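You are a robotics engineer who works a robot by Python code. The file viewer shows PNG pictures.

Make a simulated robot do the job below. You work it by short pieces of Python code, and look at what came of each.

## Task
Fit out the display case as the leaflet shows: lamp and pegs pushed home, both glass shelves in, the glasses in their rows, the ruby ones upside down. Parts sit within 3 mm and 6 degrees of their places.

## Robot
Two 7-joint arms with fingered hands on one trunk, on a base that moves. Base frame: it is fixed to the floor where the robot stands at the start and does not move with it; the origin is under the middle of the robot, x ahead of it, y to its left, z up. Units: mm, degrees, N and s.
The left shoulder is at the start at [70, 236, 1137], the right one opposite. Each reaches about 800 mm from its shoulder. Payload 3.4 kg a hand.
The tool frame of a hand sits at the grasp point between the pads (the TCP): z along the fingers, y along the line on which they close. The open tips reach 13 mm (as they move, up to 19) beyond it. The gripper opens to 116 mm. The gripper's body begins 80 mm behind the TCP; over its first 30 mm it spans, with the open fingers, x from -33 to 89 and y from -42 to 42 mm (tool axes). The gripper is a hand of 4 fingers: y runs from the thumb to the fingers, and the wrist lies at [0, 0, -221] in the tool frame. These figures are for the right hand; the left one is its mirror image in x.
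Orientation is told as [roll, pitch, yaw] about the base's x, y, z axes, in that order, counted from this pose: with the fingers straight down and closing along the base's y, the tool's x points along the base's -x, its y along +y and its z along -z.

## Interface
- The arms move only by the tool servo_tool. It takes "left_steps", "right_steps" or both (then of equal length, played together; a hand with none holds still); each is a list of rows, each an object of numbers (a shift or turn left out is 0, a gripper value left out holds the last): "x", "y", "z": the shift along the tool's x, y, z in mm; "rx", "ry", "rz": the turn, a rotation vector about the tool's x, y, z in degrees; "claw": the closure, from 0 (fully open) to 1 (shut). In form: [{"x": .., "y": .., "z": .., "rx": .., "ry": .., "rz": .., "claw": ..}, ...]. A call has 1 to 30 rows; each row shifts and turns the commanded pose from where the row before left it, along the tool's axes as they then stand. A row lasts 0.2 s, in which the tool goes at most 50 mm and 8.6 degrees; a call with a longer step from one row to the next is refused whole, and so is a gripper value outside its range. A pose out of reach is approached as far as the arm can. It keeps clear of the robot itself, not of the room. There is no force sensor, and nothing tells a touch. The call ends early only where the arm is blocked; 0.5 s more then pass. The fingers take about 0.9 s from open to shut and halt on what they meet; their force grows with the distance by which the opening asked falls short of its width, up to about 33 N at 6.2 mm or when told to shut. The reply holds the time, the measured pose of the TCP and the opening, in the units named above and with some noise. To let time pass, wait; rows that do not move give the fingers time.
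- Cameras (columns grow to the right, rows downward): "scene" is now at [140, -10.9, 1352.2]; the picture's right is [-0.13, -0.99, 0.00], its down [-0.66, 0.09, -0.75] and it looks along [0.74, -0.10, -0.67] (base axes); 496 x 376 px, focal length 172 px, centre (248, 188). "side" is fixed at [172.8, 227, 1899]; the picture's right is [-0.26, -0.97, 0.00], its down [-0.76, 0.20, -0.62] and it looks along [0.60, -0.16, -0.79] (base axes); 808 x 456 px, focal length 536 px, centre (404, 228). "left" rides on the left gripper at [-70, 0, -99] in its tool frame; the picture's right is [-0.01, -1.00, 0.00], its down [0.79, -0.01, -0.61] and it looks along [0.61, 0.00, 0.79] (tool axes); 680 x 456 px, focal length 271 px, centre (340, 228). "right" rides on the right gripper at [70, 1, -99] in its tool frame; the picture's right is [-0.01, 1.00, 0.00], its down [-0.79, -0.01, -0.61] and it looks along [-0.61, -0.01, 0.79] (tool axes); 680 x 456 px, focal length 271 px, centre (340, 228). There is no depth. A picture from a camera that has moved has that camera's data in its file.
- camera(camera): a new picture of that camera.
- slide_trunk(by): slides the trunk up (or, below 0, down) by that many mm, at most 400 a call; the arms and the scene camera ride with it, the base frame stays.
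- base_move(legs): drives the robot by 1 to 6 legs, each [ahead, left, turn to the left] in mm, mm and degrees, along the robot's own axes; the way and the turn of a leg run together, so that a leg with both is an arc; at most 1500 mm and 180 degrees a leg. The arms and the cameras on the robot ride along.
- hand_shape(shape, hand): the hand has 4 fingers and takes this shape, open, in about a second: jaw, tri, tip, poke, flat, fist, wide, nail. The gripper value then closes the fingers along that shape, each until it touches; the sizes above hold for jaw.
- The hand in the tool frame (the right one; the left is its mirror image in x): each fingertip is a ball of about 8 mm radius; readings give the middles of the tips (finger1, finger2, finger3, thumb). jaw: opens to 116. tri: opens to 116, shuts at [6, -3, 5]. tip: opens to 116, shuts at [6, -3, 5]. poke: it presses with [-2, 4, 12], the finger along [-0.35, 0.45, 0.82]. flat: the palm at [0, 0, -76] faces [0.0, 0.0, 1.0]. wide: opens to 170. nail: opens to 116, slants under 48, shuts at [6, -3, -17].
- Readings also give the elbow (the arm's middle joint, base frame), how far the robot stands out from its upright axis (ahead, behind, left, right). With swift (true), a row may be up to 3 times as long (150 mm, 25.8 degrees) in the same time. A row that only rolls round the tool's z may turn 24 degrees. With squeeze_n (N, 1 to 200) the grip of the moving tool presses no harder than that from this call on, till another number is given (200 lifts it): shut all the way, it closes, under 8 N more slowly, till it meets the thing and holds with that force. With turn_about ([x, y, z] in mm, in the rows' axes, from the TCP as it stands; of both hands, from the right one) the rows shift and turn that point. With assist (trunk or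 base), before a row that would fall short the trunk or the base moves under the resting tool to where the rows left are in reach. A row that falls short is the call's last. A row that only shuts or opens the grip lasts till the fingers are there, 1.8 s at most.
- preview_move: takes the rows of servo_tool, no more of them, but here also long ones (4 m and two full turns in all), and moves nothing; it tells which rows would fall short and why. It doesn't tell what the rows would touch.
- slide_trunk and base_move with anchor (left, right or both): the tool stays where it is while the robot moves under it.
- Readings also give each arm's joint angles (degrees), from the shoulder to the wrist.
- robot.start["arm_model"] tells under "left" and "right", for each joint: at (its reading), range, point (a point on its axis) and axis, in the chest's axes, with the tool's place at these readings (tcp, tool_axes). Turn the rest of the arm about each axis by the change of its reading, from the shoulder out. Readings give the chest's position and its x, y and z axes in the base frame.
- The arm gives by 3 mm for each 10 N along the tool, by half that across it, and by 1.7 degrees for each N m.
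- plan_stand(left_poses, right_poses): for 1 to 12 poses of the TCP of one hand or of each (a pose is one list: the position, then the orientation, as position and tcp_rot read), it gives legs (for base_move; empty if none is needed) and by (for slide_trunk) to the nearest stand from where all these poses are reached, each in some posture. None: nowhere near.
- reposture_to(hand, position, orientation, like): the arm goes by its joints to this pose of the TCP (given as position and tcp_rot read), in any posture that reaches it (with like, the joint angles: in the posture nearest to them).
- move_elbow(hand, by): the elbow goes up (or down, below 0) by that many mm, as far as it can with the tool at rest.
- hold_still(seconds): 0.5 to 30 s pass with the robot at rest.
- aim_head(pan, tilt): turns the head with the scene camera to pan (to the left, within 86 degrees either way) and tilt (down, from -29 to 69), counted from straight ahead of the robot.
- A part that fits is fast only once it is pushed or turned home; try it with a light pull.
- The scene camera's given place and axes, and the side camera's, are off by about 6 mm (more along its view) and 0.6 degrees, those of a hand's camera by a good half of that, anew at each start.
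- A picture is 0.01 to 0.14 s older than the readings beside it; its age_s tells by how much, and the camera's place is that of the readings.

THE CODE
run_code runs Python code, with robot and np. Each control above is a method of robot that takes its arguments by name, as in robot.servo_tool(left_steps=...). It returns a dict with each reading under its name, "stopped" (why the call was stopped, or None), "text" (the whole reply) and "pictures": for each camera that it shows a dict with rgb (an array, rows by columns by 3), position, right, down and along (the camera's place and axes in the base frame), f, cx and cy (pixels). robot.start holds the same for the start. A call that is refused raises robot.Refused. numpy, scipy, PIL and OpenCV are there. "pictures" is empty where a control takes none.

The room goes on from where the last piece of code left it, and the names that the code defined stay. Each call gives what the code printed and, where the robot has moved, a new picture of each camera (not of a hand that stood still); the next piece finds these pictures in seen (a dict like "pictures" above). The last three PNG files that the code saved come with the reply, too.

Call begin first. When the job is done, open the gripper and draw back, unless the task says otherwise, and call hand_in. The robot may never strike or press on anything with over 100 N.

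Request:
begin()

```text
The code runs in /workdir/runs/start0.
t: 0.0
left_position: [357.1, 203.1, 1260.3]
left_tcp_rot: [-0.1, 0.0, 0.1]
left_opening: 115.9
left_shape: jaw
left_fingertips: [[-18.6, 66.6, 4.9], [18.5, 65.8, 6.0], [18.6, -66.1, 4.6], [-19.4, -66.3, 4.7]]
left_joint angles: [154.9, 41.2, -109.6, 89.4, -41.6, 115.2, -39.1]
left_elbow: [174.4, 395.7, 1337.9]
right_position: [334.4, -100.9, 1320.2]
right_tcp_rot: [0.1, 0.1, 0.0]
right_opening: 116.1
right_shape: jaw
right_fingertips: [[19.2, 66.1, 5.1], [-19.2, 66.3, 4.8], [-19.1, -65.8, 5.1], [19.0, -66.4, 4.2]]
right_joint angles: [163.3, 19.1, -115.6, 72.3, -25.9, 115.2, 142.0]
right_elbow: [159.3, -298.5, 1389.2]
trunk travel left (down, up): [-644.0, 296.0]
robot x, y, heading: [0.9, 0.6, -0.1]
stands out: [454.0, 263.0, 470.0, 377.0]
chest position: [2.6, 0.6, 1137.0]
chest axes: [[1.0, 0.0, -0.0019], [0.0, 1.0, -0.0005], [0.0019, 0.0005, 1.0]]
head pan, tilt: [-7.5, 41.6]
at 0 s; pictures: scene, right, left, side
```

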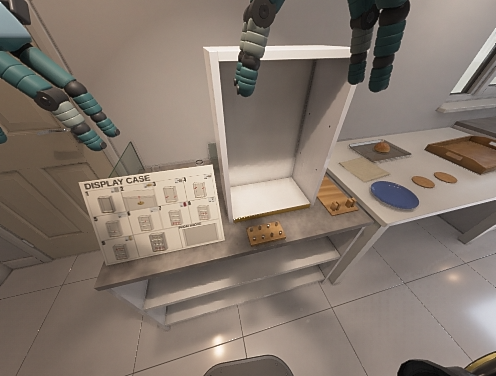

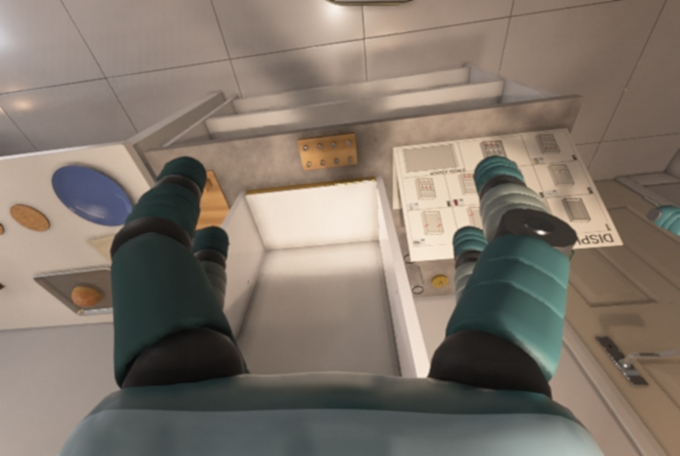

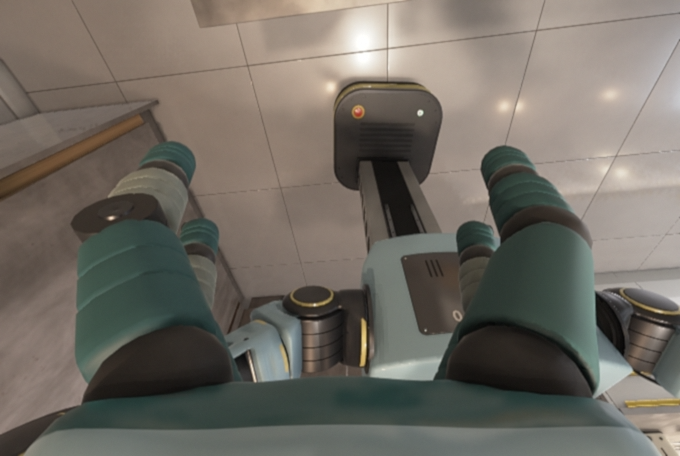

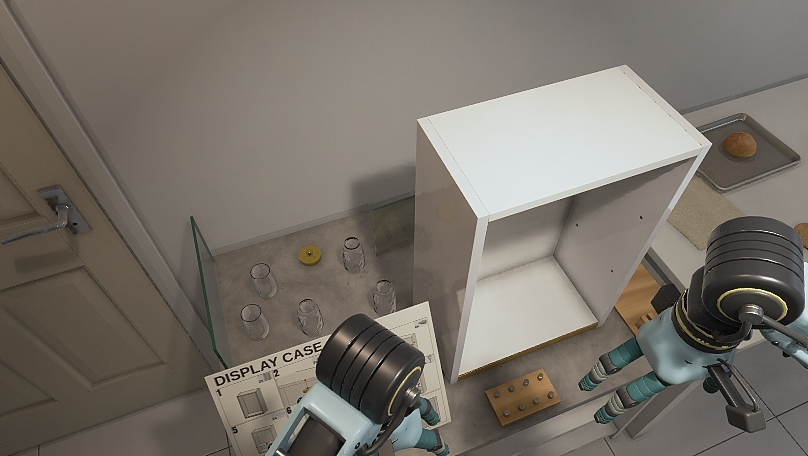

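```python
import numpy as np, cv2, json
from PIL import Image
from scipy.spatial.transform import Rotation as Rot
print(robot.start.keys())
print(robot.start["arm_model"])
print({k:(v if k!='rgb' else v.shape) for k,v in robot.start['pictures']['scene'].items()})
def save(img,name,scale=1,crop=None):
    a=img['rgb'] if isinstance(img,dict) else img
    if crop: a=a[crop[1]:crop[3],crop[0]:crop[2]]
    if scale!=1: a=cv2.resize(np.ascontiguousarray(a),None,fx=scale,fy=scale,interpolation=cv2.INTER_CUBIC)
    Image.fromarray(a).save(name)
P=robot.start['pictures']
save(P['scene'],'a.png',6,(70,150,240,280))
save(P['side'],'b.png',3,(170,180,480,456))
```

```text
dict_keys(['stopped', 'text', 't', 'left_position', 'left_tcp_rot', 'left_opening', 'left_shape', 'left_fingertips', 'left_joint angles', 'left_elbow', 'right_position', 'right_tcp_rot', 'right_opening', 'right_shape', 'right_fingertips', 'right_joint angles', 'right_elbow', 'trunk travel left (down, up)', 'robot x, y, heading', 'stands out', 'chest position', 'chest axes', 'head pan, tilt', 'pictures', 'arm_model'])
{'left': {'at': [154.88, 41.23, -109.63, 89.38, -41.63, 115.19, -39.08], 'range': [[-66.0, 170.0], [-23.0, 147.0], [-147.0, 147.0], [2.0, 144.0], [-164.0, 164.0], [-115.0, 115.0], [-172.0, 172.0]], 'point': [[67.9, 168.7, 0.3], [67.9, 235.6, 0.3], [94.0, 289.6, 56.3], [171.1, 395.4, 198.9], [235.4, 346.4, 259.8], [353.1, 201.6, 348.1], [353.3, 201.6, 293.1]], 'axis': [[0.0, -1.0, -0.0005], [-0.9062, -0.0002, 0.4228], [-0.318, -0.6587, -0.6819], [0.76, 0.2529, -0.5987], [-0.5702, 0.7014, -0.4276], [0.7752, 0.6317, 0.0024], [-0.0033, 0.0001, 1.0]], 'slides': [False, False, False, False, False, False, False], 'tcp': [353.8, 201.6, 126.6], 'tool_axes': [[-1.0, -0.0017, -0.0033], [-0.0017, 1.0, -0.0001],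 [0.0033, -0.0001, -1.0]]}, 'right': {'at': [163.29, 19.1, -115.57, 72.28, -25.86, 115.16, 141.99], 'range': [[-66.0, 170.0], [-23.0, 147.0], [-147.0, 147.0], [2.0, 144.0], [-164.0, 164.0], [-115.0, 115.0], [-172.0, 172.0]], 'point': [[67.9, -169.7, 0.1], [67.9, -236.6, 0.1], [90.0, -263.5, 74.4], [156.0, -301.8, 252.3], [213.1, -249.0, 317.2], [327.9, -102.0, 405.5], [328.1, -102.0, 350.5]], 'axis': [[0.0, -1.0, -0.0005], [0.9583, 0.0001, -0.2857], [0.27, -0.3277, 0.9054], [-0.8241, 0.4076, 0.3933], [0.5565, 0.7121, 0.428], [-0.7876, 0.6161, -0.001], [0.0027, 0.0018, -1.0]], 'slides': [False, False, False, False, False, False, False], 'tcp': [328.5, -101.7, 184.1], 'tool_axes': [[-1.0, 0.0004, -0.0027], [0.0004, 1.0, 0.0018], [0.0027, 0.0018, -1.0]]}}
{'position': array([ 140. ,  -10.9, 1352.2]), 'right': array([-1.308e-01, -9.914e-01,  7.000e-04]), 'down': array([-0.6598,  0.0865, -0.7464]), 'along': array([ 0.7399, -0.0981, -0.6655]), 'f': 172.2, 'cx': 248.0, 'cy': 188.0, 'age_s': 0.032, 'rgb': (376, 496, 3)}
at 0 s; pictures: a.png, b.png
```

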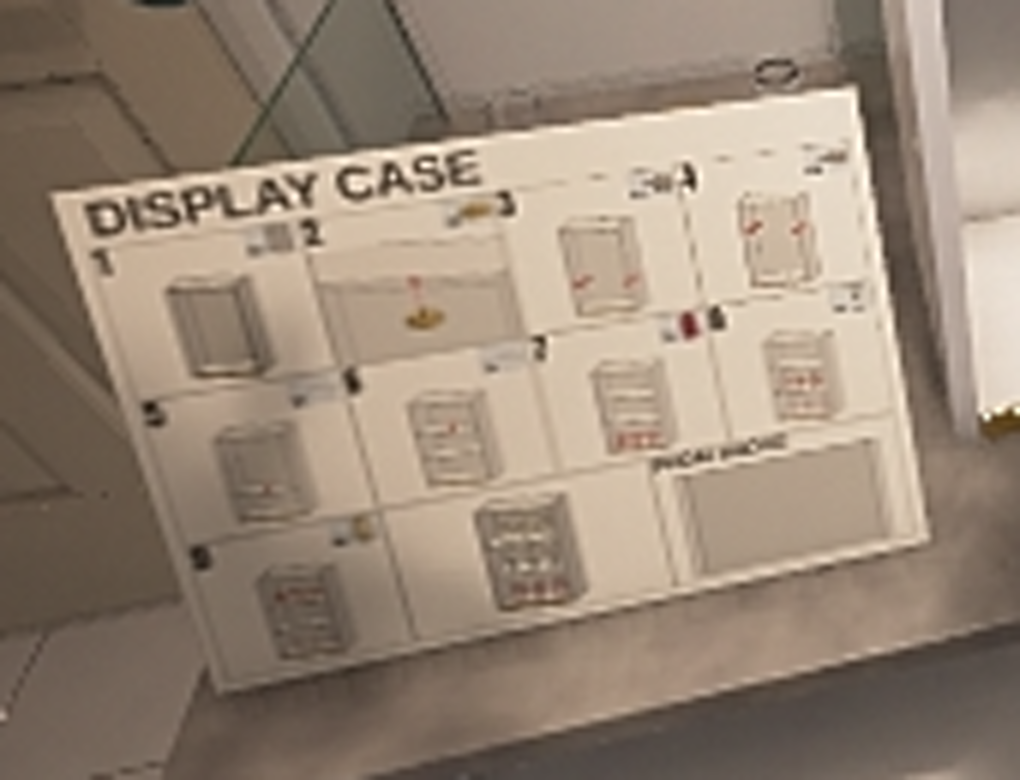

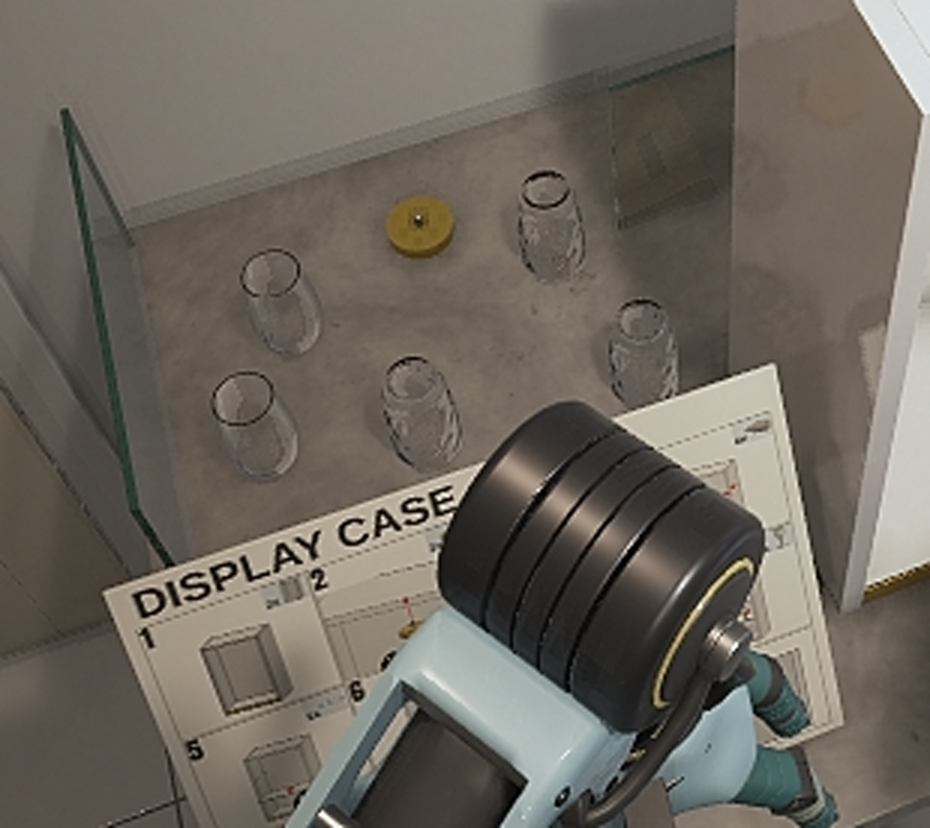

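```python
R0=np.diag([-1.,1,-1])
def rot2R(r): return Rot.from_euler('xyz',r,degrees=True).as_matrix()@R0
def R2rot(R): return Rot.from_matrix(R@R0.T).as_euler('xyz',degrees=True)
def ray(c,u,v):
    d=np.array(c['along'])+np.array(c['right'])*(u-c['cx'])/c['f']+np.array(c['down'])*(v-c['cy'])/c['f']
    return np.array(c['position'],float),d/np.linalg.norm(d)
def proj(c,p):
    q=np.array(p,float)-c['position']
    z=q@c['along']
    return np.stack([c['cx']+c['f']*(q@c['right'])/z, c['cy']+c['f']*(q@c['down'])/z],-1)
def tri(*obs):
    A=np.zeros((3,3));b=np.zeros(3)
    for c,u,v in obs:
        o,d=ray(c,u,v);M=np.eye(3)-np.outer(d,d);A+=M;b+=M@o
    p=np.linalg.solve(A,b)
    return p.round(1),[np.round(proj(c,p)-[u,v],1).tolist() for c,u,v in obs]
def onz(c,u,v,z):
    o,d=ray(c,u,v);return o+d*(z-o[2])/d[2]
def onplane(c,u,v,p0,n):
    o,d=ray(c,u,v);return o+d*((np.array(p0)-o)@n)/(d@n)
sc,sd,rc=P['scene'],P['side'],P['right']
print('case top FL',tri((sc,204,47),(sd,478,219)))
print('case top FR',tri((sc,364,46),(sd,711,145)))
print('case bot FL',tri((sc,229,222),(sd,451,383),(rc,381,176)))
print('leaf TL',tri((sc,78,182),(sd,205,377),(rc,623,244)))
print('leaf TR',tri((sc,212,164),(sd,428,301),(rc,410,261)))
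print('leaf BR',tri((sc,225,240),(sd,451,421),(rc,394,147)))
print('leaf BL',tri((sc,106,265),(rc,568,128)))
print('pegblock',tri((sc,266,233),(sd,522,396),(rc,328,151)))
print('lamp',tri((sd,310,255),(rc,440,282)))
save(P['right'],'a.png',2)
save(P['side'],'b.png',2)
```

```text
case top FL (array([ 587.8,   15.8, 1334.5]), [[1.0, -0.6], [-1.5, 0.9]])
case top FR (array([ 636.4, -368. , 1334.8]), [[4.3, -1.7], [-6.5, 0.5]])
case bot FL (array([589.2,   9.3, 764.6]), [[0.1, 0.4], [0.4, -1.2], [0.8, -0.3]])
leaf TL (array([ 621.5,  465.6, 1006.1]), [[-0.9, 0.2], [0.7, -1.9], [-0.1, -1.1]])
leaf TR (array([ 666.2,   47.9, 1006.7]), [[0.2, 0.4], [0.6, -1.0], [1.1, -0.2]])
leaf BR (array([512.7,  33. , 756.7]), [[-0.9, 0.2], [0.6, -1.2], [-0.6, -0.7]])
leaf BL (array([470.5, 443.6, 757.2]), [[-0.8, -0.3], [-1.2, -0.5]])
pegblock (array([ 522.5, -132. ,  757.7]), [[-0.6, 0.1], [0.6, -0.3], [-0.4, -0.1]])
lamp (array([1012.8,  256.9,  759.4]), [[0.3, -0.8], [0.4, -0.5]])
at 0 s; pictures: a.png, b.png
```

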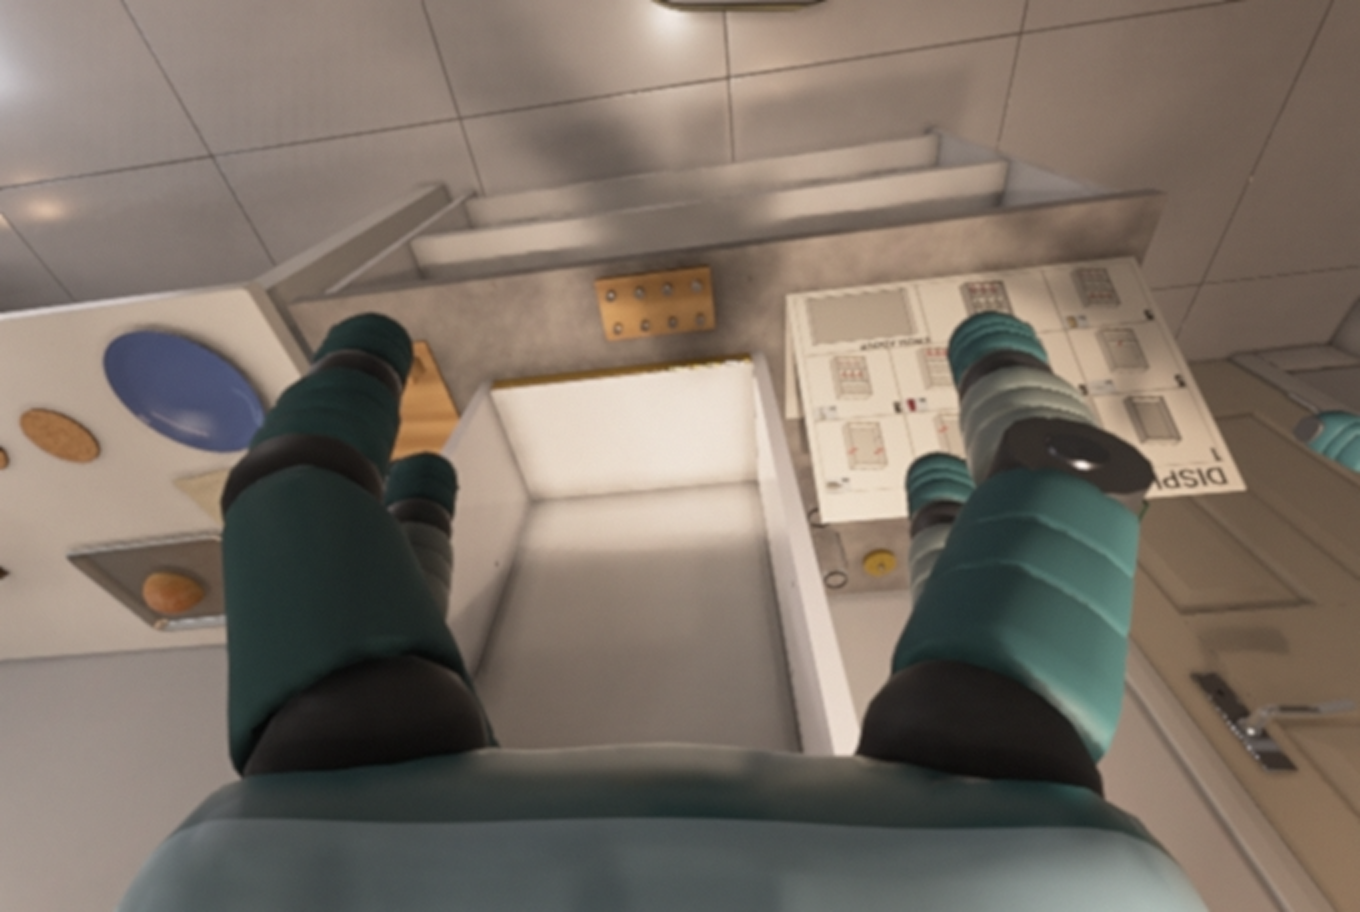

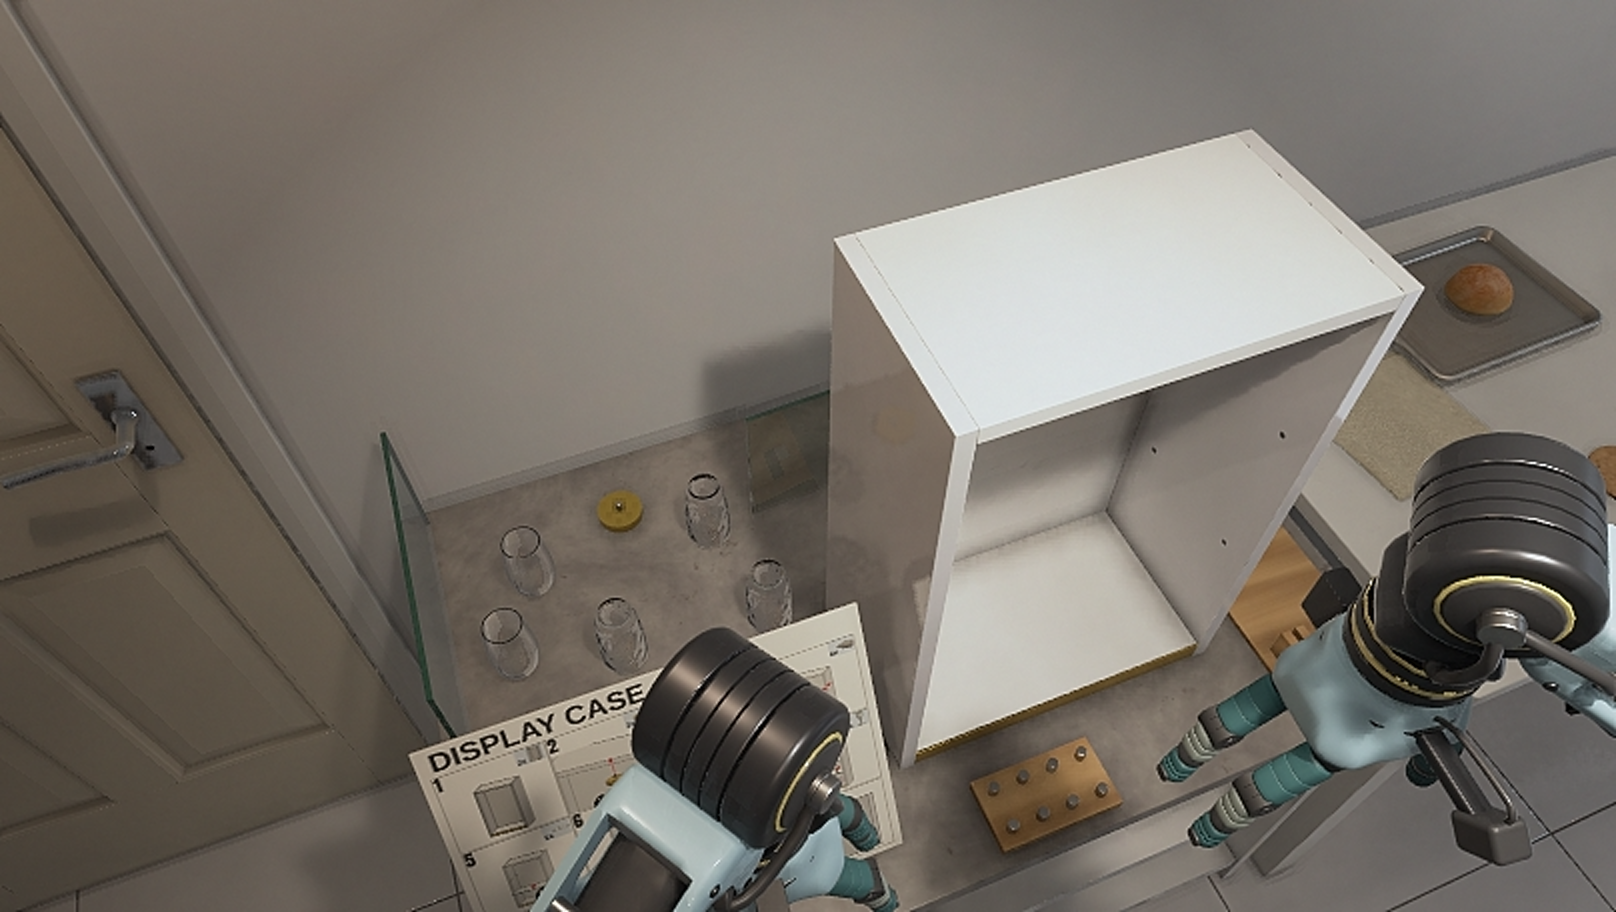

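```python
S=dict(robot.start)
def upd(r):
    global S
    for k,v in r.items():
        if k not in('pictures',): S[k]=v
    if r.get('stopped'): print('STOPPED:',r['stopped'])
    return r
def pose(h): return np.array(S[h+'_position'],float),rot2R(S[h+'_tcp_rot'])
def rows_between(p0,Ra,p1,Rb,step=35,rstep=7,n=None,ease=False):
    rv=Rot.from_matrix(Ra.T@Rb).as_rotvec()
    if n is None: n=int(max(1,np.ceil(np.linalg.norm(p1-p0)/step),np.ceil(np.degrees(np.linalg.norm(rv))/rstep)))
    s=np.linspace(0,1,n+1)
    if ease and n>1:
        n=n+2; w=np.ones(n); w[0]=w[-1]=1/3; w[1]=w[-2]=2/3 if n>3 else 1; s=np.r_[0,np.cumsum(w)/w.sum()]
    rows=[]
    for i in range(n):
        Ri=Ra@Rot.from_rotvec(rv*s[i]).as_matrix(); ds=s[i+1]-s[i]
        d=Ri.T@((p1-p0)*ds); r=np.degrees(rv)*ds
        rows.append(dict(x=float(d[0]),y=float(d[1]),z=float(d[2]),rx=float(r[0]),ry=float(r[1]),rz=float(r[2])))
    return rows
def path_rows(h,wps,**k):
    p,R=pose(h);rows=[]
    for (q,Q) in wps:
        q=p if q is None else np.array(q,float); Q=R if Q is None else Q
        rows+=rows_between(p,R,q,Q,**k);p,R=q,Q
    return rows,p,R
def play(h,rows,**k):
    for i in range(0,len(rows),30):
        r=upd(robot.servo_tool(**{h+'_steps':rows[i:i+30]},**k))
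        if r.get('stopped'): print(r['text'][:600]);break
    return r
def err(h,p,R):
    pp,RR=pose(h); return (pp-p).round(1),np.degrees(Rot.from_matrix(RR@R.T).as_rotvec()).round(2)
def go(h,p=None,R=None,step=35,rstep=7,ease=True,quiet=False,**k):
    return gow(h,[(p,R)],step,rstep,ease,quiet,**k)
def gow(h,wps,step=35,rstep=7,ease=True,quiet=False,**k):
    rows,p,R=path_rows(h,wps,step=step,rstep=rstep,ease=ease)
    r=play(h,rows,**k)
    if not quiet: print(h,'at',S[h+'_position'],'err',*err(h,p,R),'q',S[h+'_joint angles'],'open',S[h+'_opening'])
    return r
def prev(h,wps):
    rows,p,R=path_rows(h,wps,step=150,rstep=25)
    r=robot.preview_move(**{h+'_steps':rows}); print(r['text']); return r
def Rzx(z,x):
    z=np.array(z,float);z/=np.linalg.norm(z);x=np.array(x,float);x-=z*(x@z);x/=np.linalg.norm(x)
    return np.stack([x,np.cross(z,x),z],1)
def cam(c): 
    r=robot.camera(camera=c); return r['pictures'][c]
np.set_printoptions(suppress=True,precision=2,linewidth=160)
r=prev('left',[([430,235,1000],rot2R([0,-90,6]))])
print(r.keys())
```

```text
left hand would fall short: row 2, 3, 4 (row 2: joint 4 at its end (1 is at the shoulder); short by 4.0 mm and 1.0 degrees; the last pose is in reach with the trunk moved by 100.0 mm; with assist the robot looks for a place from which the rows are in reach)
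left fingertips at the last pose, as now bent (base frame): [[428.0, 301.0, 1021.0], [428.0, 301.0, 983.0], [442.0, 169.0, 983.0], [442.0, 169.0, 1021.0]]
dict_keys(['stopped', 'text', 'left hand would fall short', 'left fingertips at the last pose, as now bent (base frame)', 'pictures'])
at 0 s; pictures: scene, side
```

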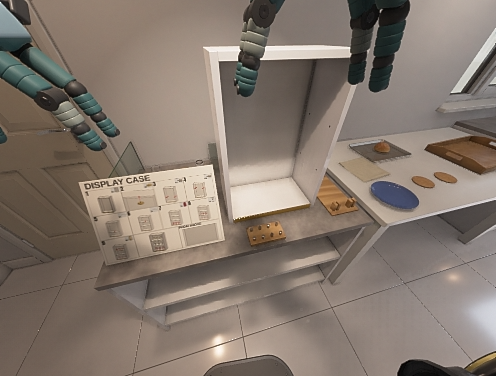

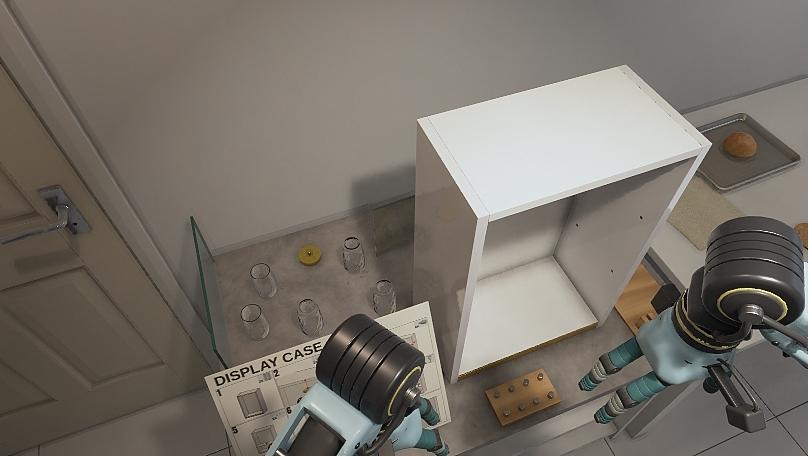

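```python
AM=robot.start['arm_model']
from scipy.optimize import least_squares
def rodr(a,t):
    K=np.array([[0,-a[2],a[1]],[a[2],0,-a[0]],[-a[1],a[0],0]]);return np.eye(3)+np.sin(t)*K+(1-np.cos(t))*K@K
def chest():
    return np.array(S['chest position'],float),np.array(S['chest axes'],float).T
def fk(h,q,ch=None):
    m=AM[h];R=np.eye(3);t=np.zeros(3);pts=[];axs=[]
    for i in range(7):
        a=np.array(m['axis'][i]);a=a/np.linalg.norm(a);p=np.array(m['point'][i])
        pts.append(R@p+t);axs.append(R@a)
        Ri=rodr(a,np.radians(q[i]-m['at'][i]))
        t=t+R@(p-Ri@p);R=R@Ri
    cp,cR=ch if ch is not None else chest()
    return cR@(R@np.array(m['tcp'])+t)+cp, cR@R@np.array(m['tool_axes']).T, np.array(pts)@cR.T+cp, np.array(axs)@cR.T
for h in('left','right'):
    p,R,pts,_=fk(h,S[h+'_joint angles']);print(p,R2rot(R),pts)
def mkch(x,y,hd,z): return np.array([x,y,z],float),Rot.from_euler('z',hd,degrees=True).as_matrix()
def ik(h,p,R,q0,ch=None,w=0.02,it=60,qref=None):
    rg=np.array(AM[h]['range']);lo,hi=rg[:,0]+1,rg[:,1]-1
    q=np.clip(np.array(q0,float),lo,hi);p=np.array(p,float)
    for k in range(it):
        pp,RR,pts,ax=fk(h,q,ch)
        e=np.r_[p-pp,200*Rot.from_matrix(R@RR.T).as_rotvec()]
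        if np.linalg.norm(e)<0.05:break
        J=np.vstack([np.cross(ax,pp-pts).T,200*ax.T])*np.pi/180
        free=np.ones(7,bool)
        for _ in range(3):
            Jf=J*free;dq=Jf.T@np.linalg.solve(Jf@Jf.T+0.05*np.eye(6),e)
            bad=((q+dq<lo)&(q<=lo+1e-6))|((q+dq>hi)&(q>=hi-1e-6))
            if not bad.any():break
            free&=~bad
        dq*=min(1,20/max(1e-9,abs(dq).max()));q=np.clip(q+dq,lo,hi)
    return q,np.linalg.norm(e)
def margin(h,q):
    rg=np.array(AM[h]['range']);return np.minimum(q-rg[:,0],rg[:,1]-q)
def iks(h,p,R,ch=None,n=40,seed=0):
    rg=np.array(AM[h]['range']);g=np.random.default_rng(seed);out=[]
    for i in range(n):
        q,e=ik(h,p,R,g.uniform(rg[:,0],rg[:,1]),ch)
        if e<0.5: out.append(q)
    out.sort(key=lambda q:-margin(h,q).min())
    return out
for q in iks('left',[450,235,960],rot2R([0,-80,6]))[:12]: print(q,fk('left',q)[2][3])
print(fk('left',[0,0,0,0,0,0,0]))
print(fk('right',[0,0,0,0,0,0,0]))
```

```text
[ 356.38  202.   1262.95] [-0.01 -0.09  0.02] [[  70.5   169.3  1137.09]
 [  70.5   236.2  1137.05]
 [  96.7   290.2  1193.01]
 [ 174.03  395.98 1335.5 ]
 [ 238.37  346.92 1396.31]
 [ 356.07  202.02 1484.45]
 [ 356.18  202.02 1429.45]]
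[ 331.49 -101.31 1320.43] [-0.   -0.04 -0.07] [[  70.5  -169.1  1137.06]
 [  70.5  -236.   1137.09]
 [  92.73 -262.86 1211.36]
 [ 159.05 -301.08 1389.16]
 [ 216.3  -248.24 1453.9 ]
 [ 331.33 -101.2  1541.83]
 [ 331.42 -101.3  1486.83]]
(array([ 70.45, 236.13, 338.6 ]), array([[-0.,  1., -0.],
       [ 1.,  0., -0.],
       [-0., -0., -1.]]), array([[  70.5 ,  169.3 , 1137.09],
       [  70.49,  236.2 , 1137.12],
       [  70.5 ,  236.13, 1055.06],
       [  99.14,  236.15,  863.61],
       [  70.49,  236.12,  766.54],
       [  70.45,  236.13,  560.1 ],
       [  70.44,  236.11,  505.1 ]]), array([[-0., -1.,  0.],
       [ 1.,  0., -0.],
       [ 0.,  0.,  1.],
       [ 0., -1.,  0.],
       [ 0.,  0.,  1.],
       [ 0., -1.,  0.],
       [ 0.,  0.,  1.]]))
(array([  70.63, -235.87,  338.62]), array([[-0.,  1.,  0.],
       [ 1.,  0.,  0.],
       [ 0., -0., -1.]]), array([[  70.5 , -169.1 , 1137.06],
       [  70.51, -236.  , 1137.02],
       [  70.56, -236.01, 1054.97],
       [  99.24, -235.98,  863.53],
       [  70.57, -235.97,  766.38],
       [  70.58, -236.03,  560.02],
       [  70.63, -235.93,  505.02]]), array([[-0., -1.,  0.],
       [-1., -0., -0.],
       [-0., -0., -1.],
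       [-0., -1.,  0.],
       [-0.,  0., -1.],
       [-0., -1., -0.],
       [ 0.,  0., -1.]]))
at 0 s; pictures: none, as the robot has not moved
```

```python
ims=[]
for pan,tilt in[(80,45),(-80,45),(0,65)]:
    r=upd(robot.aim_head(pan=pan,tilt=tilt)); ims.append(r['pictures']['scene'])
for i,c in enumerate(ims): save(c,f'h{i}.png',2)
L0=P['left']
for uv in[(158,102),(150,112),(0,200),(240,300),(225,275)]:
    print(uv,onz(L0,*uv,0),onz(L0,*uv,750),onz(L0,*uv,900))
for uv in[(335,95),(350,82),(425,84),(441,100),(435,185),(338,180)]: print(uv,onz(L0,*uv,200))
```

```text
Traceback (most recent call last):
  File "code5", line 4, in <module>
    r=upd(robot.aim_head(pan=pan,tilt=tilt)); ims.append(r['pictures']['scene'])
                                                         ~~~~~~~~~~~~~^^^^^^^^^
KeyError: 'scene'
at 2 s; pictures: scene, side
```

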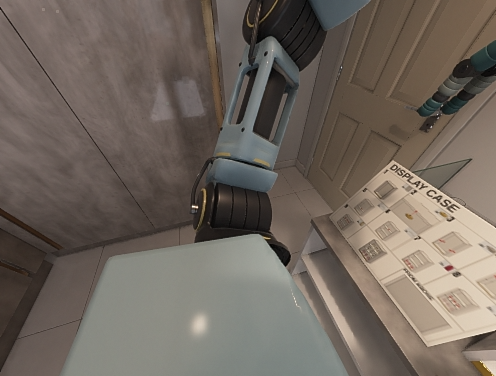

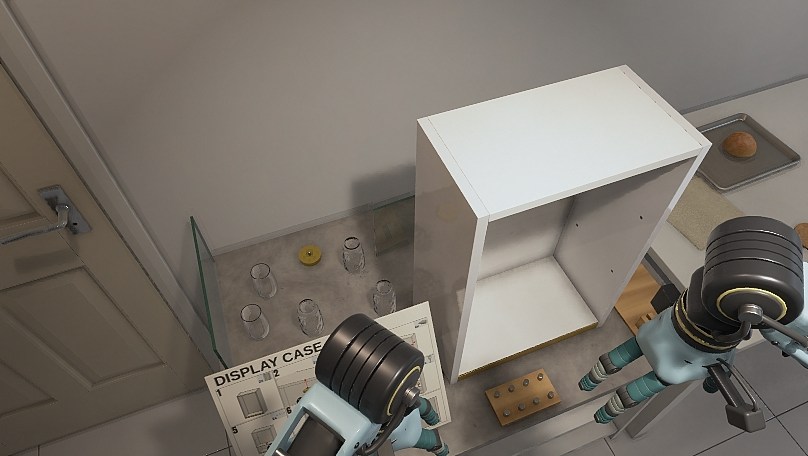

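```python
ims=[]
for pan,tilt in[(86,20),(-86,35),(0,65)]:
    r=upd(robot.aim_head(pan=pan,tilt=tilt)); ims.append(cam('scene'))
for i,c in enumerate(ims): save(c,f'h{i}.png',2)
L0=P['left']
for uv in[(158,102),(150,112),(0,200),(240,300),(225,275),(190,200)]:
    print(uv,onz(L0,*uv,0),onz(L0,*uv,750),onz(L0,*uv,900))
for uv in[(335,95),(350,82),(425,84),(441,100),(435,185),(338,180)]: print(uv,onz(L0,*uv,200))
```

```text
(158, 102) [ 118.41 1043.63    0.  ] [288.73 579.12 750.  ] [322.79 486.22 900.  ]
(150, 112) [  73.77 1099.16    0.  ] [268.72 604.   750.  ] [307.71 504.97 900.  ]
(0, 200) [-423.52 2176.5     0.  ] [  45.9  1086.74  750.  ] [139.78 868.79 900.  ]
(240, 300) [-1336.64   974.5      0.  ] [-363.26  548.15  750.  ] [-168.58  462.87  900.  ]
(225, 275) [-1049.74  1021.9      0.  ] [-234.7   569.38  750.  ] [-71.69 478.88 900.  ]
(190, 200) [-413.79 1068.5     0.  ] [ 50.26 590.26 750.  ] [143.07 494.62 900.  ]
(335, 95) [195.86 217.53 200.  ]
(350, 82) [241.77 160.27 200.  ]
(425, 84) [ 237.66 -127.15  200.  ]
(441, 100) [ 181.69 -201.83  200.  ]
(435, 185) [-195.4  -262.19  200.  ]
(338, 180) [-172.93  203.88  200.  ]
at 8 s; pictures: scene, side, h0.png, h1.png, h2.png
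```

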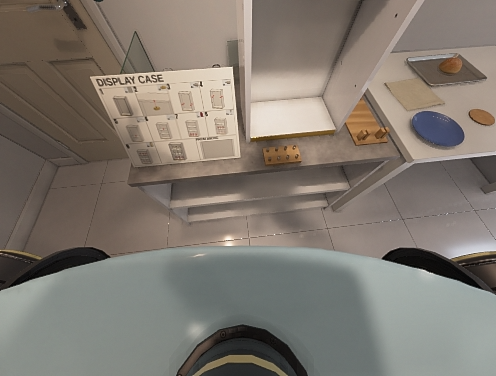

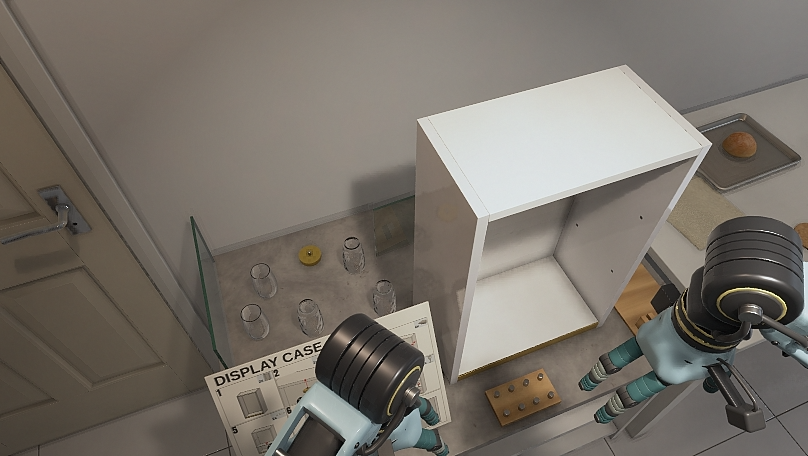

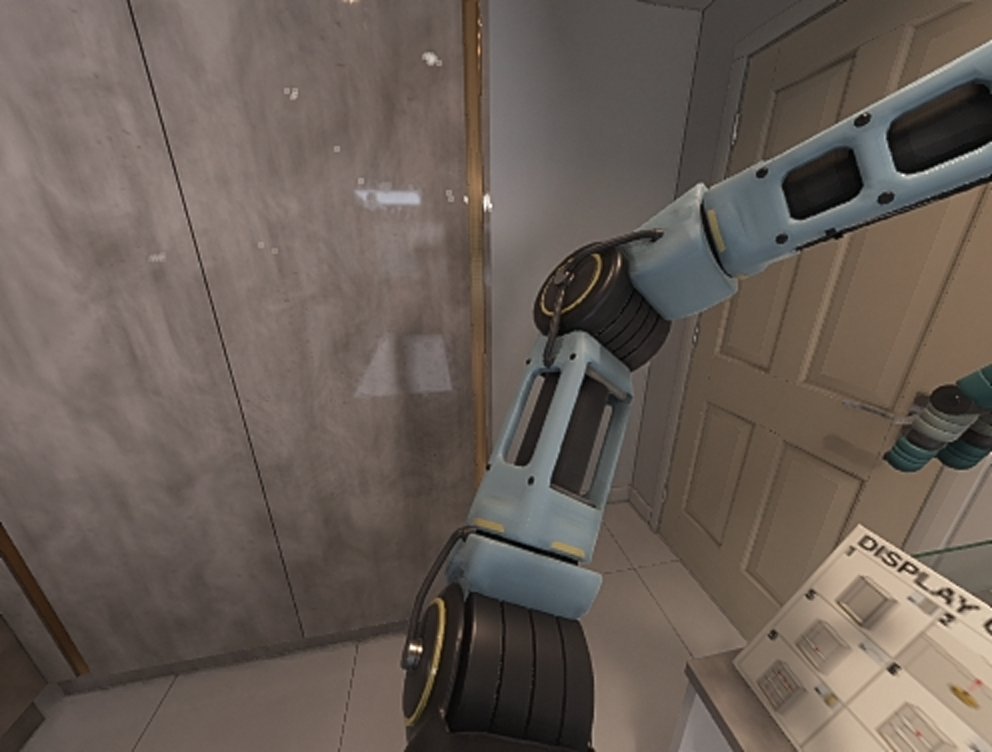

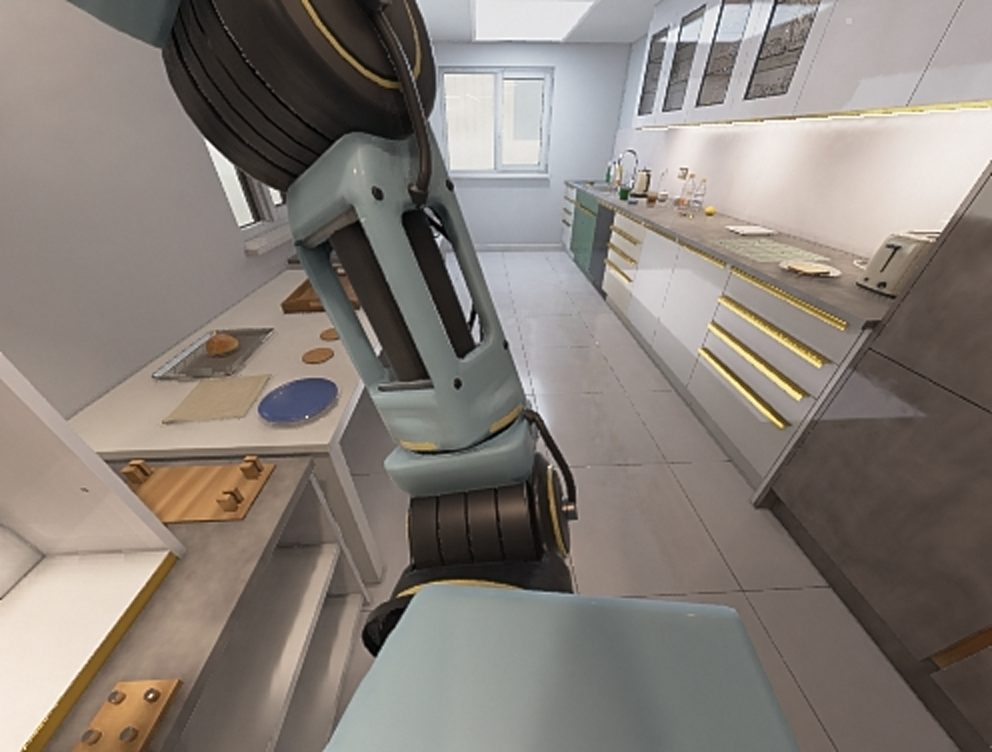

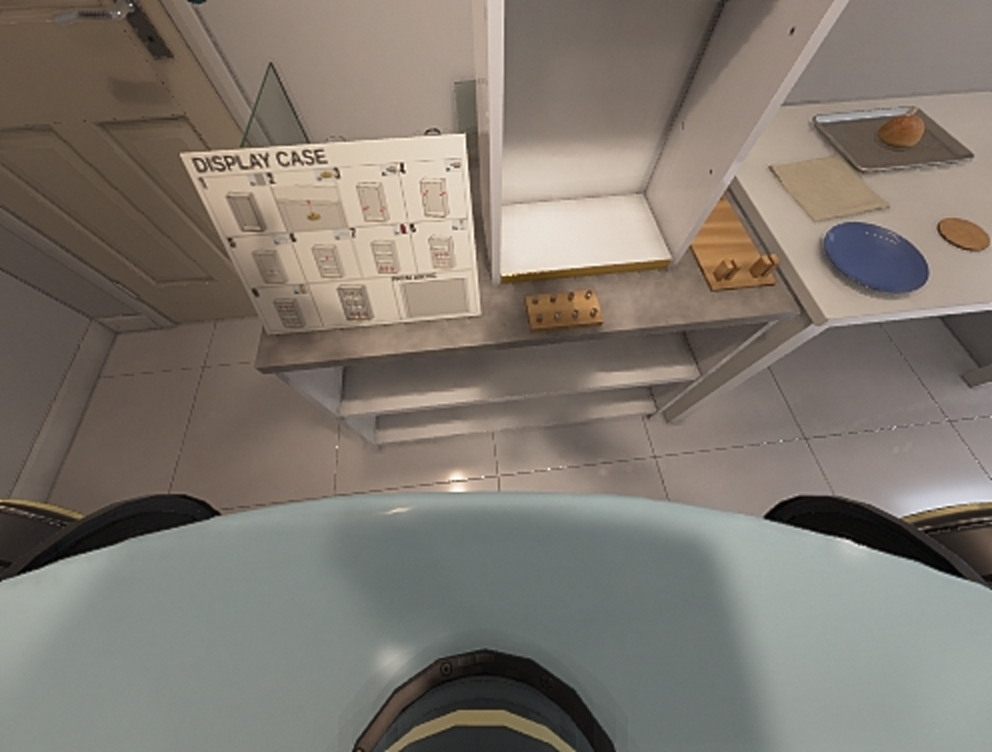

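```python
upd(robot.aim_head(pan=0,tilt=35))
r=upd(robot.base_move(legs=[[-200,0,0],[0,0,6.5]])); print(r['text'])
for q in iks('left',[430,235,1000],rot2R([0,-85,6]))[:10]: print(q,fk('left',q)[2][3])
prev('left',[([300,235,1150],rot2R([0,-50,6])),([430,235,1000],rot2R([0,-85,6]))])
```

```text
t: 12.0
left_position: [132.2, 242.6, 1262.0]
left_tcp_rot: [0.0, 0.2, 6.9]
left_opening: 115.9
left_shape: jaw
left_fingertips: [[-18.6, 66.6, 4.9], [18.5, 65.8, 6.0], [18.6, -66.1, 4.6], [-19.4, -66.3, 4.7]]
left_joint angles: [154.8, 41.2, -109.6, 89.3, -41.7, 115.2, -39.1]
left_elbow: [-77.1, 412.4, 1335.5]
right_position: [141.6, -62.6, 1319.6]
right_tcp_rot: [0.1, 0.3, 6.6]
right_opening: 116.1
right_shape: jaw
right_fingertips: [[19.2, 66.1, 5.1], [-19.2, 66.3, 4.8], [-19.1, -65.8, 5.1], [19.0, -66.4, 4.2]]
right_joint angles: [163.2, 19.1, -115.6, 72.3, -25.9, 115.2, 141.9]
right_elbow: [-9.9, -277.9, 1388.8]
trunk travel left (down, up): [-644.0, 296.0]
robot x, y, heading: [-203.8, 1.9, 6.5]
stands out: [456.0, 263.0, 469.0, 378.0]
chest position: [-199.4, -0.4, 1137.1]
chest axes: [[0.9933, 0.1159, -0.003], [-0.1159, 0.9933, 0.0005], [0.003, -0.0001, 1.0]]
head pan, tilt: [0.1, 34.9]
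[ 25.29  23.54 -31.49 107.21 -21.52 -47.61 140.25] [-39.71 351.77 915.63]
[ 101.82   39.34 -125.44  107.21   -7.75  -65.04 -149.95] [  46.22  421.76 1167.39]
[ 107.17   35.93 -132.22  107.21   -5.85  -65.62 -144.53] [  51.85  410.29 1187.93]
[ 107.38   35.78 -132.49  107.21   -5.77  -65.65 -144.31] [  52.07  409.76 1188.75]
[ 36.73  35.7  -47.39 107.21 -20.65 -52.8  157.64] [-21.27 401.15 961.04]
[ 27.28  26.33 -34.47 107.2  158.51  48.71 -35.98] [-36.14 363.51 923.88]
[ 31.07  30.73 -39.85 107.2  158.74  50.54 -29.82] [-29.79 381.54 939.26]
[ 46.16  41.22 -59.22 107.22 -19.29 -55.68 167.37] [ -9.04 421.9  994.15]
[  75.56   46.38  -94.05  107.22  -14.21  -61.46 -170.4 ] [  20.96  442.   1083.16]
[  74.72   46.41  -93.06  107.22  -14.37  -61.33 -170.98] [  20.17  442.02 1080.68]
left hand would fall short: row 5 (row 5: joint 3, 5 at its end (1 is at the shoulder); short by 54.0 mm and 10.0 degrees; another posture of the arm reaches the last pose; with assist the robot looks for a place from which the rows are in reach)
left fingertips at the last pose, as now bent (base frame): [[427.0, 300.0, 1019.0], [424.0, 300.0, 982.0], [437.0, 169.0, 982.0], [441.0, 169.0, 1020.0]]
at 12 s; pictures: scene, right, left, side
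```

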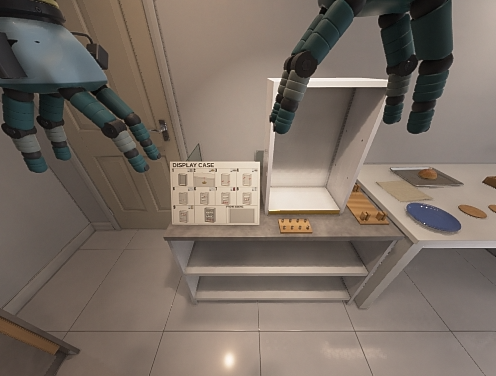

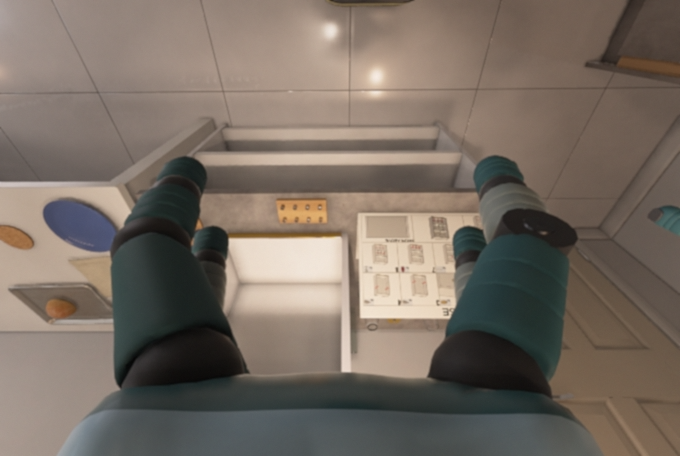

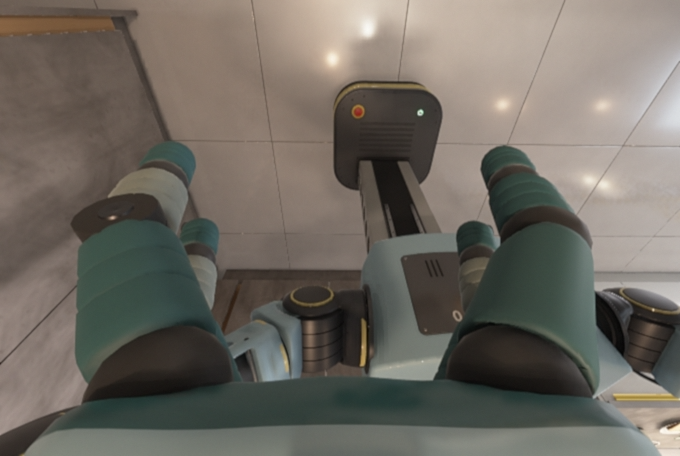

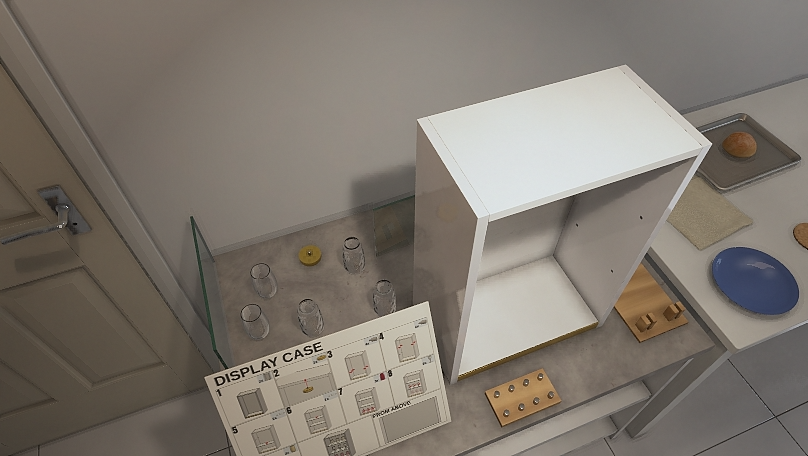

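```python
def rep(h,p,R,like=None):
    k=dict(hand=h,position=[float(x) for x in p],orientation=[float(x) for x in R2rot(R)])
    if like is not None:k['like']=[float(x) for x in like]
    r=upd(robot.reposture_to(**k)); print(h,'at',S[h+'_position'],'err',*err(h,np.array(p),R),'q',S[h+'_joint angles']); return r
rep('left',[330,235,1050],rot2R([0,-80,6.5]),[20,20,-25,120,-15,-50,130])
go('left',[450,235,950],rot2R([0,-85,6.5]))
c=cam('left');save(c,'a.png',2)
```

```text
left at [329.4, 235.9, 1051.0] err [-0.6  0.9  1. ] [-0.1   0.09 -0.49] q [45.6, 53.6, -54.8, 134.4, -4.4, -73.5, 161.1]
left at [448.9, 234.2, 948.1] err [-1.1 -0.8 -1.9] [0.14 0.11 0.29] q [26.6, 23.2, -37.0, 97.2, -31.1, -42.6, 152.4] open 116.0
at 19 s; pictures: scene, left, side, a.png
```

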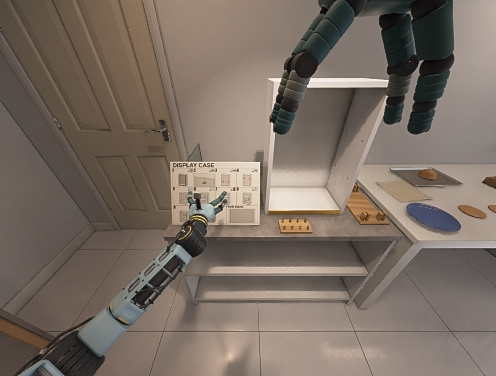

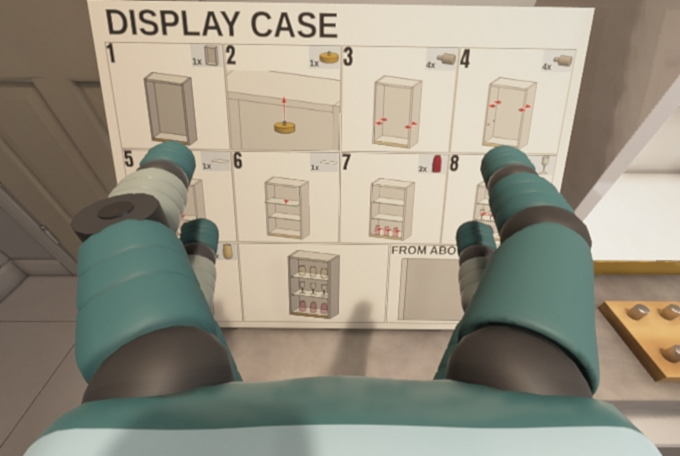

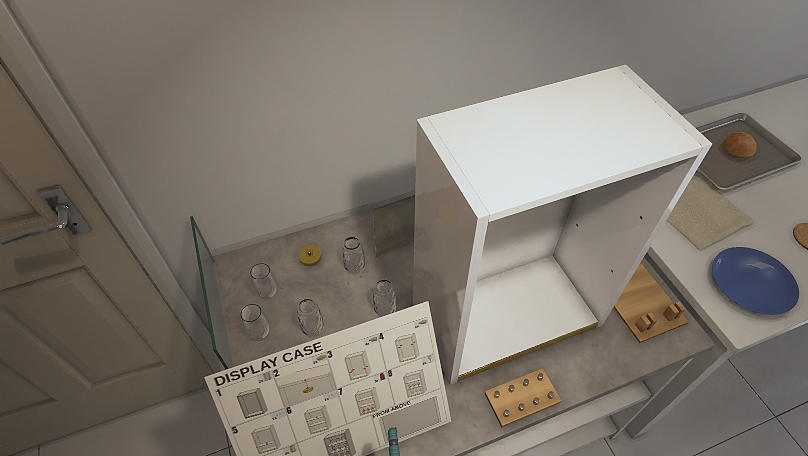

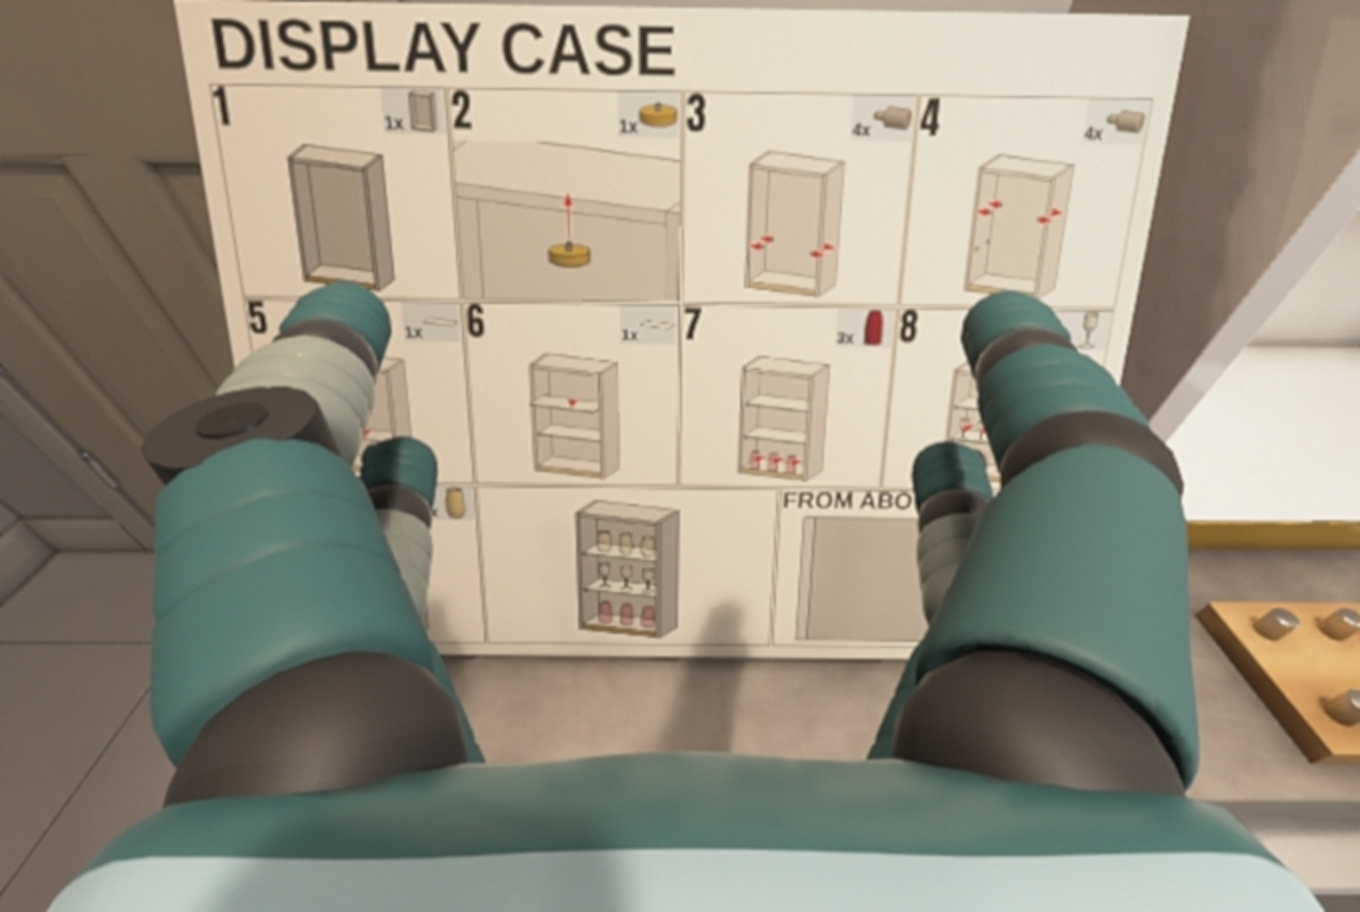

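```python
TL,TR,BR,BL=map(np.array,[(621.5,465.6,1006),(666,48,1007),(512.7,33,757),(470,443.6,757.)])
nl=np.cross(TR-TL,BL-TL);nl/=np.linalg.norm(nl);nl*=-np.sign(nl[0]);print(nl)
def leafpt(u,v): return TL+(TR-TL)*u+(BL-TL)*v
LP=[]
for u,v in[(0.5,0.78),(0.85,0.70),(0.2,0.70)]:
    p=leafpt(u,v)+nl*60
    print(p)
    go('left',p,rot2R([0,-80,6.5]));LP.append(cam('left'))
for i,c in enumerate(LP): save(c,f'l{i}.png',3,(140,20,540,380))
```

```text
[-0.85 -0.09  0.52]
[474.74 234.3  843.69]
left at [476.4, 235.2, 844.5] err [1.7 0.9 0.8] [ 0.16 -0.38  0.19] q [21.9, 7.5, -24.5, 75.9, -43.7, -25.1, 150.2] open 116.0
[502.43  89.9  863.96]
left at [501.9, 89.5, 865.6] err [-0.5 -0.4  1.6] [-0.34  0.16 -0.27] q [31.7, -12.0, -29.7, 58.6, -62.3, -33.2, 161.1] open 116.0
[473.51 361.34 863.31]
left at [472.9, 362.0, 863.3] err [-0.6  0.7 -0. ] [0.1  0.21 0.39] q [24.2, 26.2, -24.2, 77.8, -19.8, -19.6, 143.1] open 116.0
at 26 s; pictures: scene, left, side, l0.png, l1.png, l2.png
```

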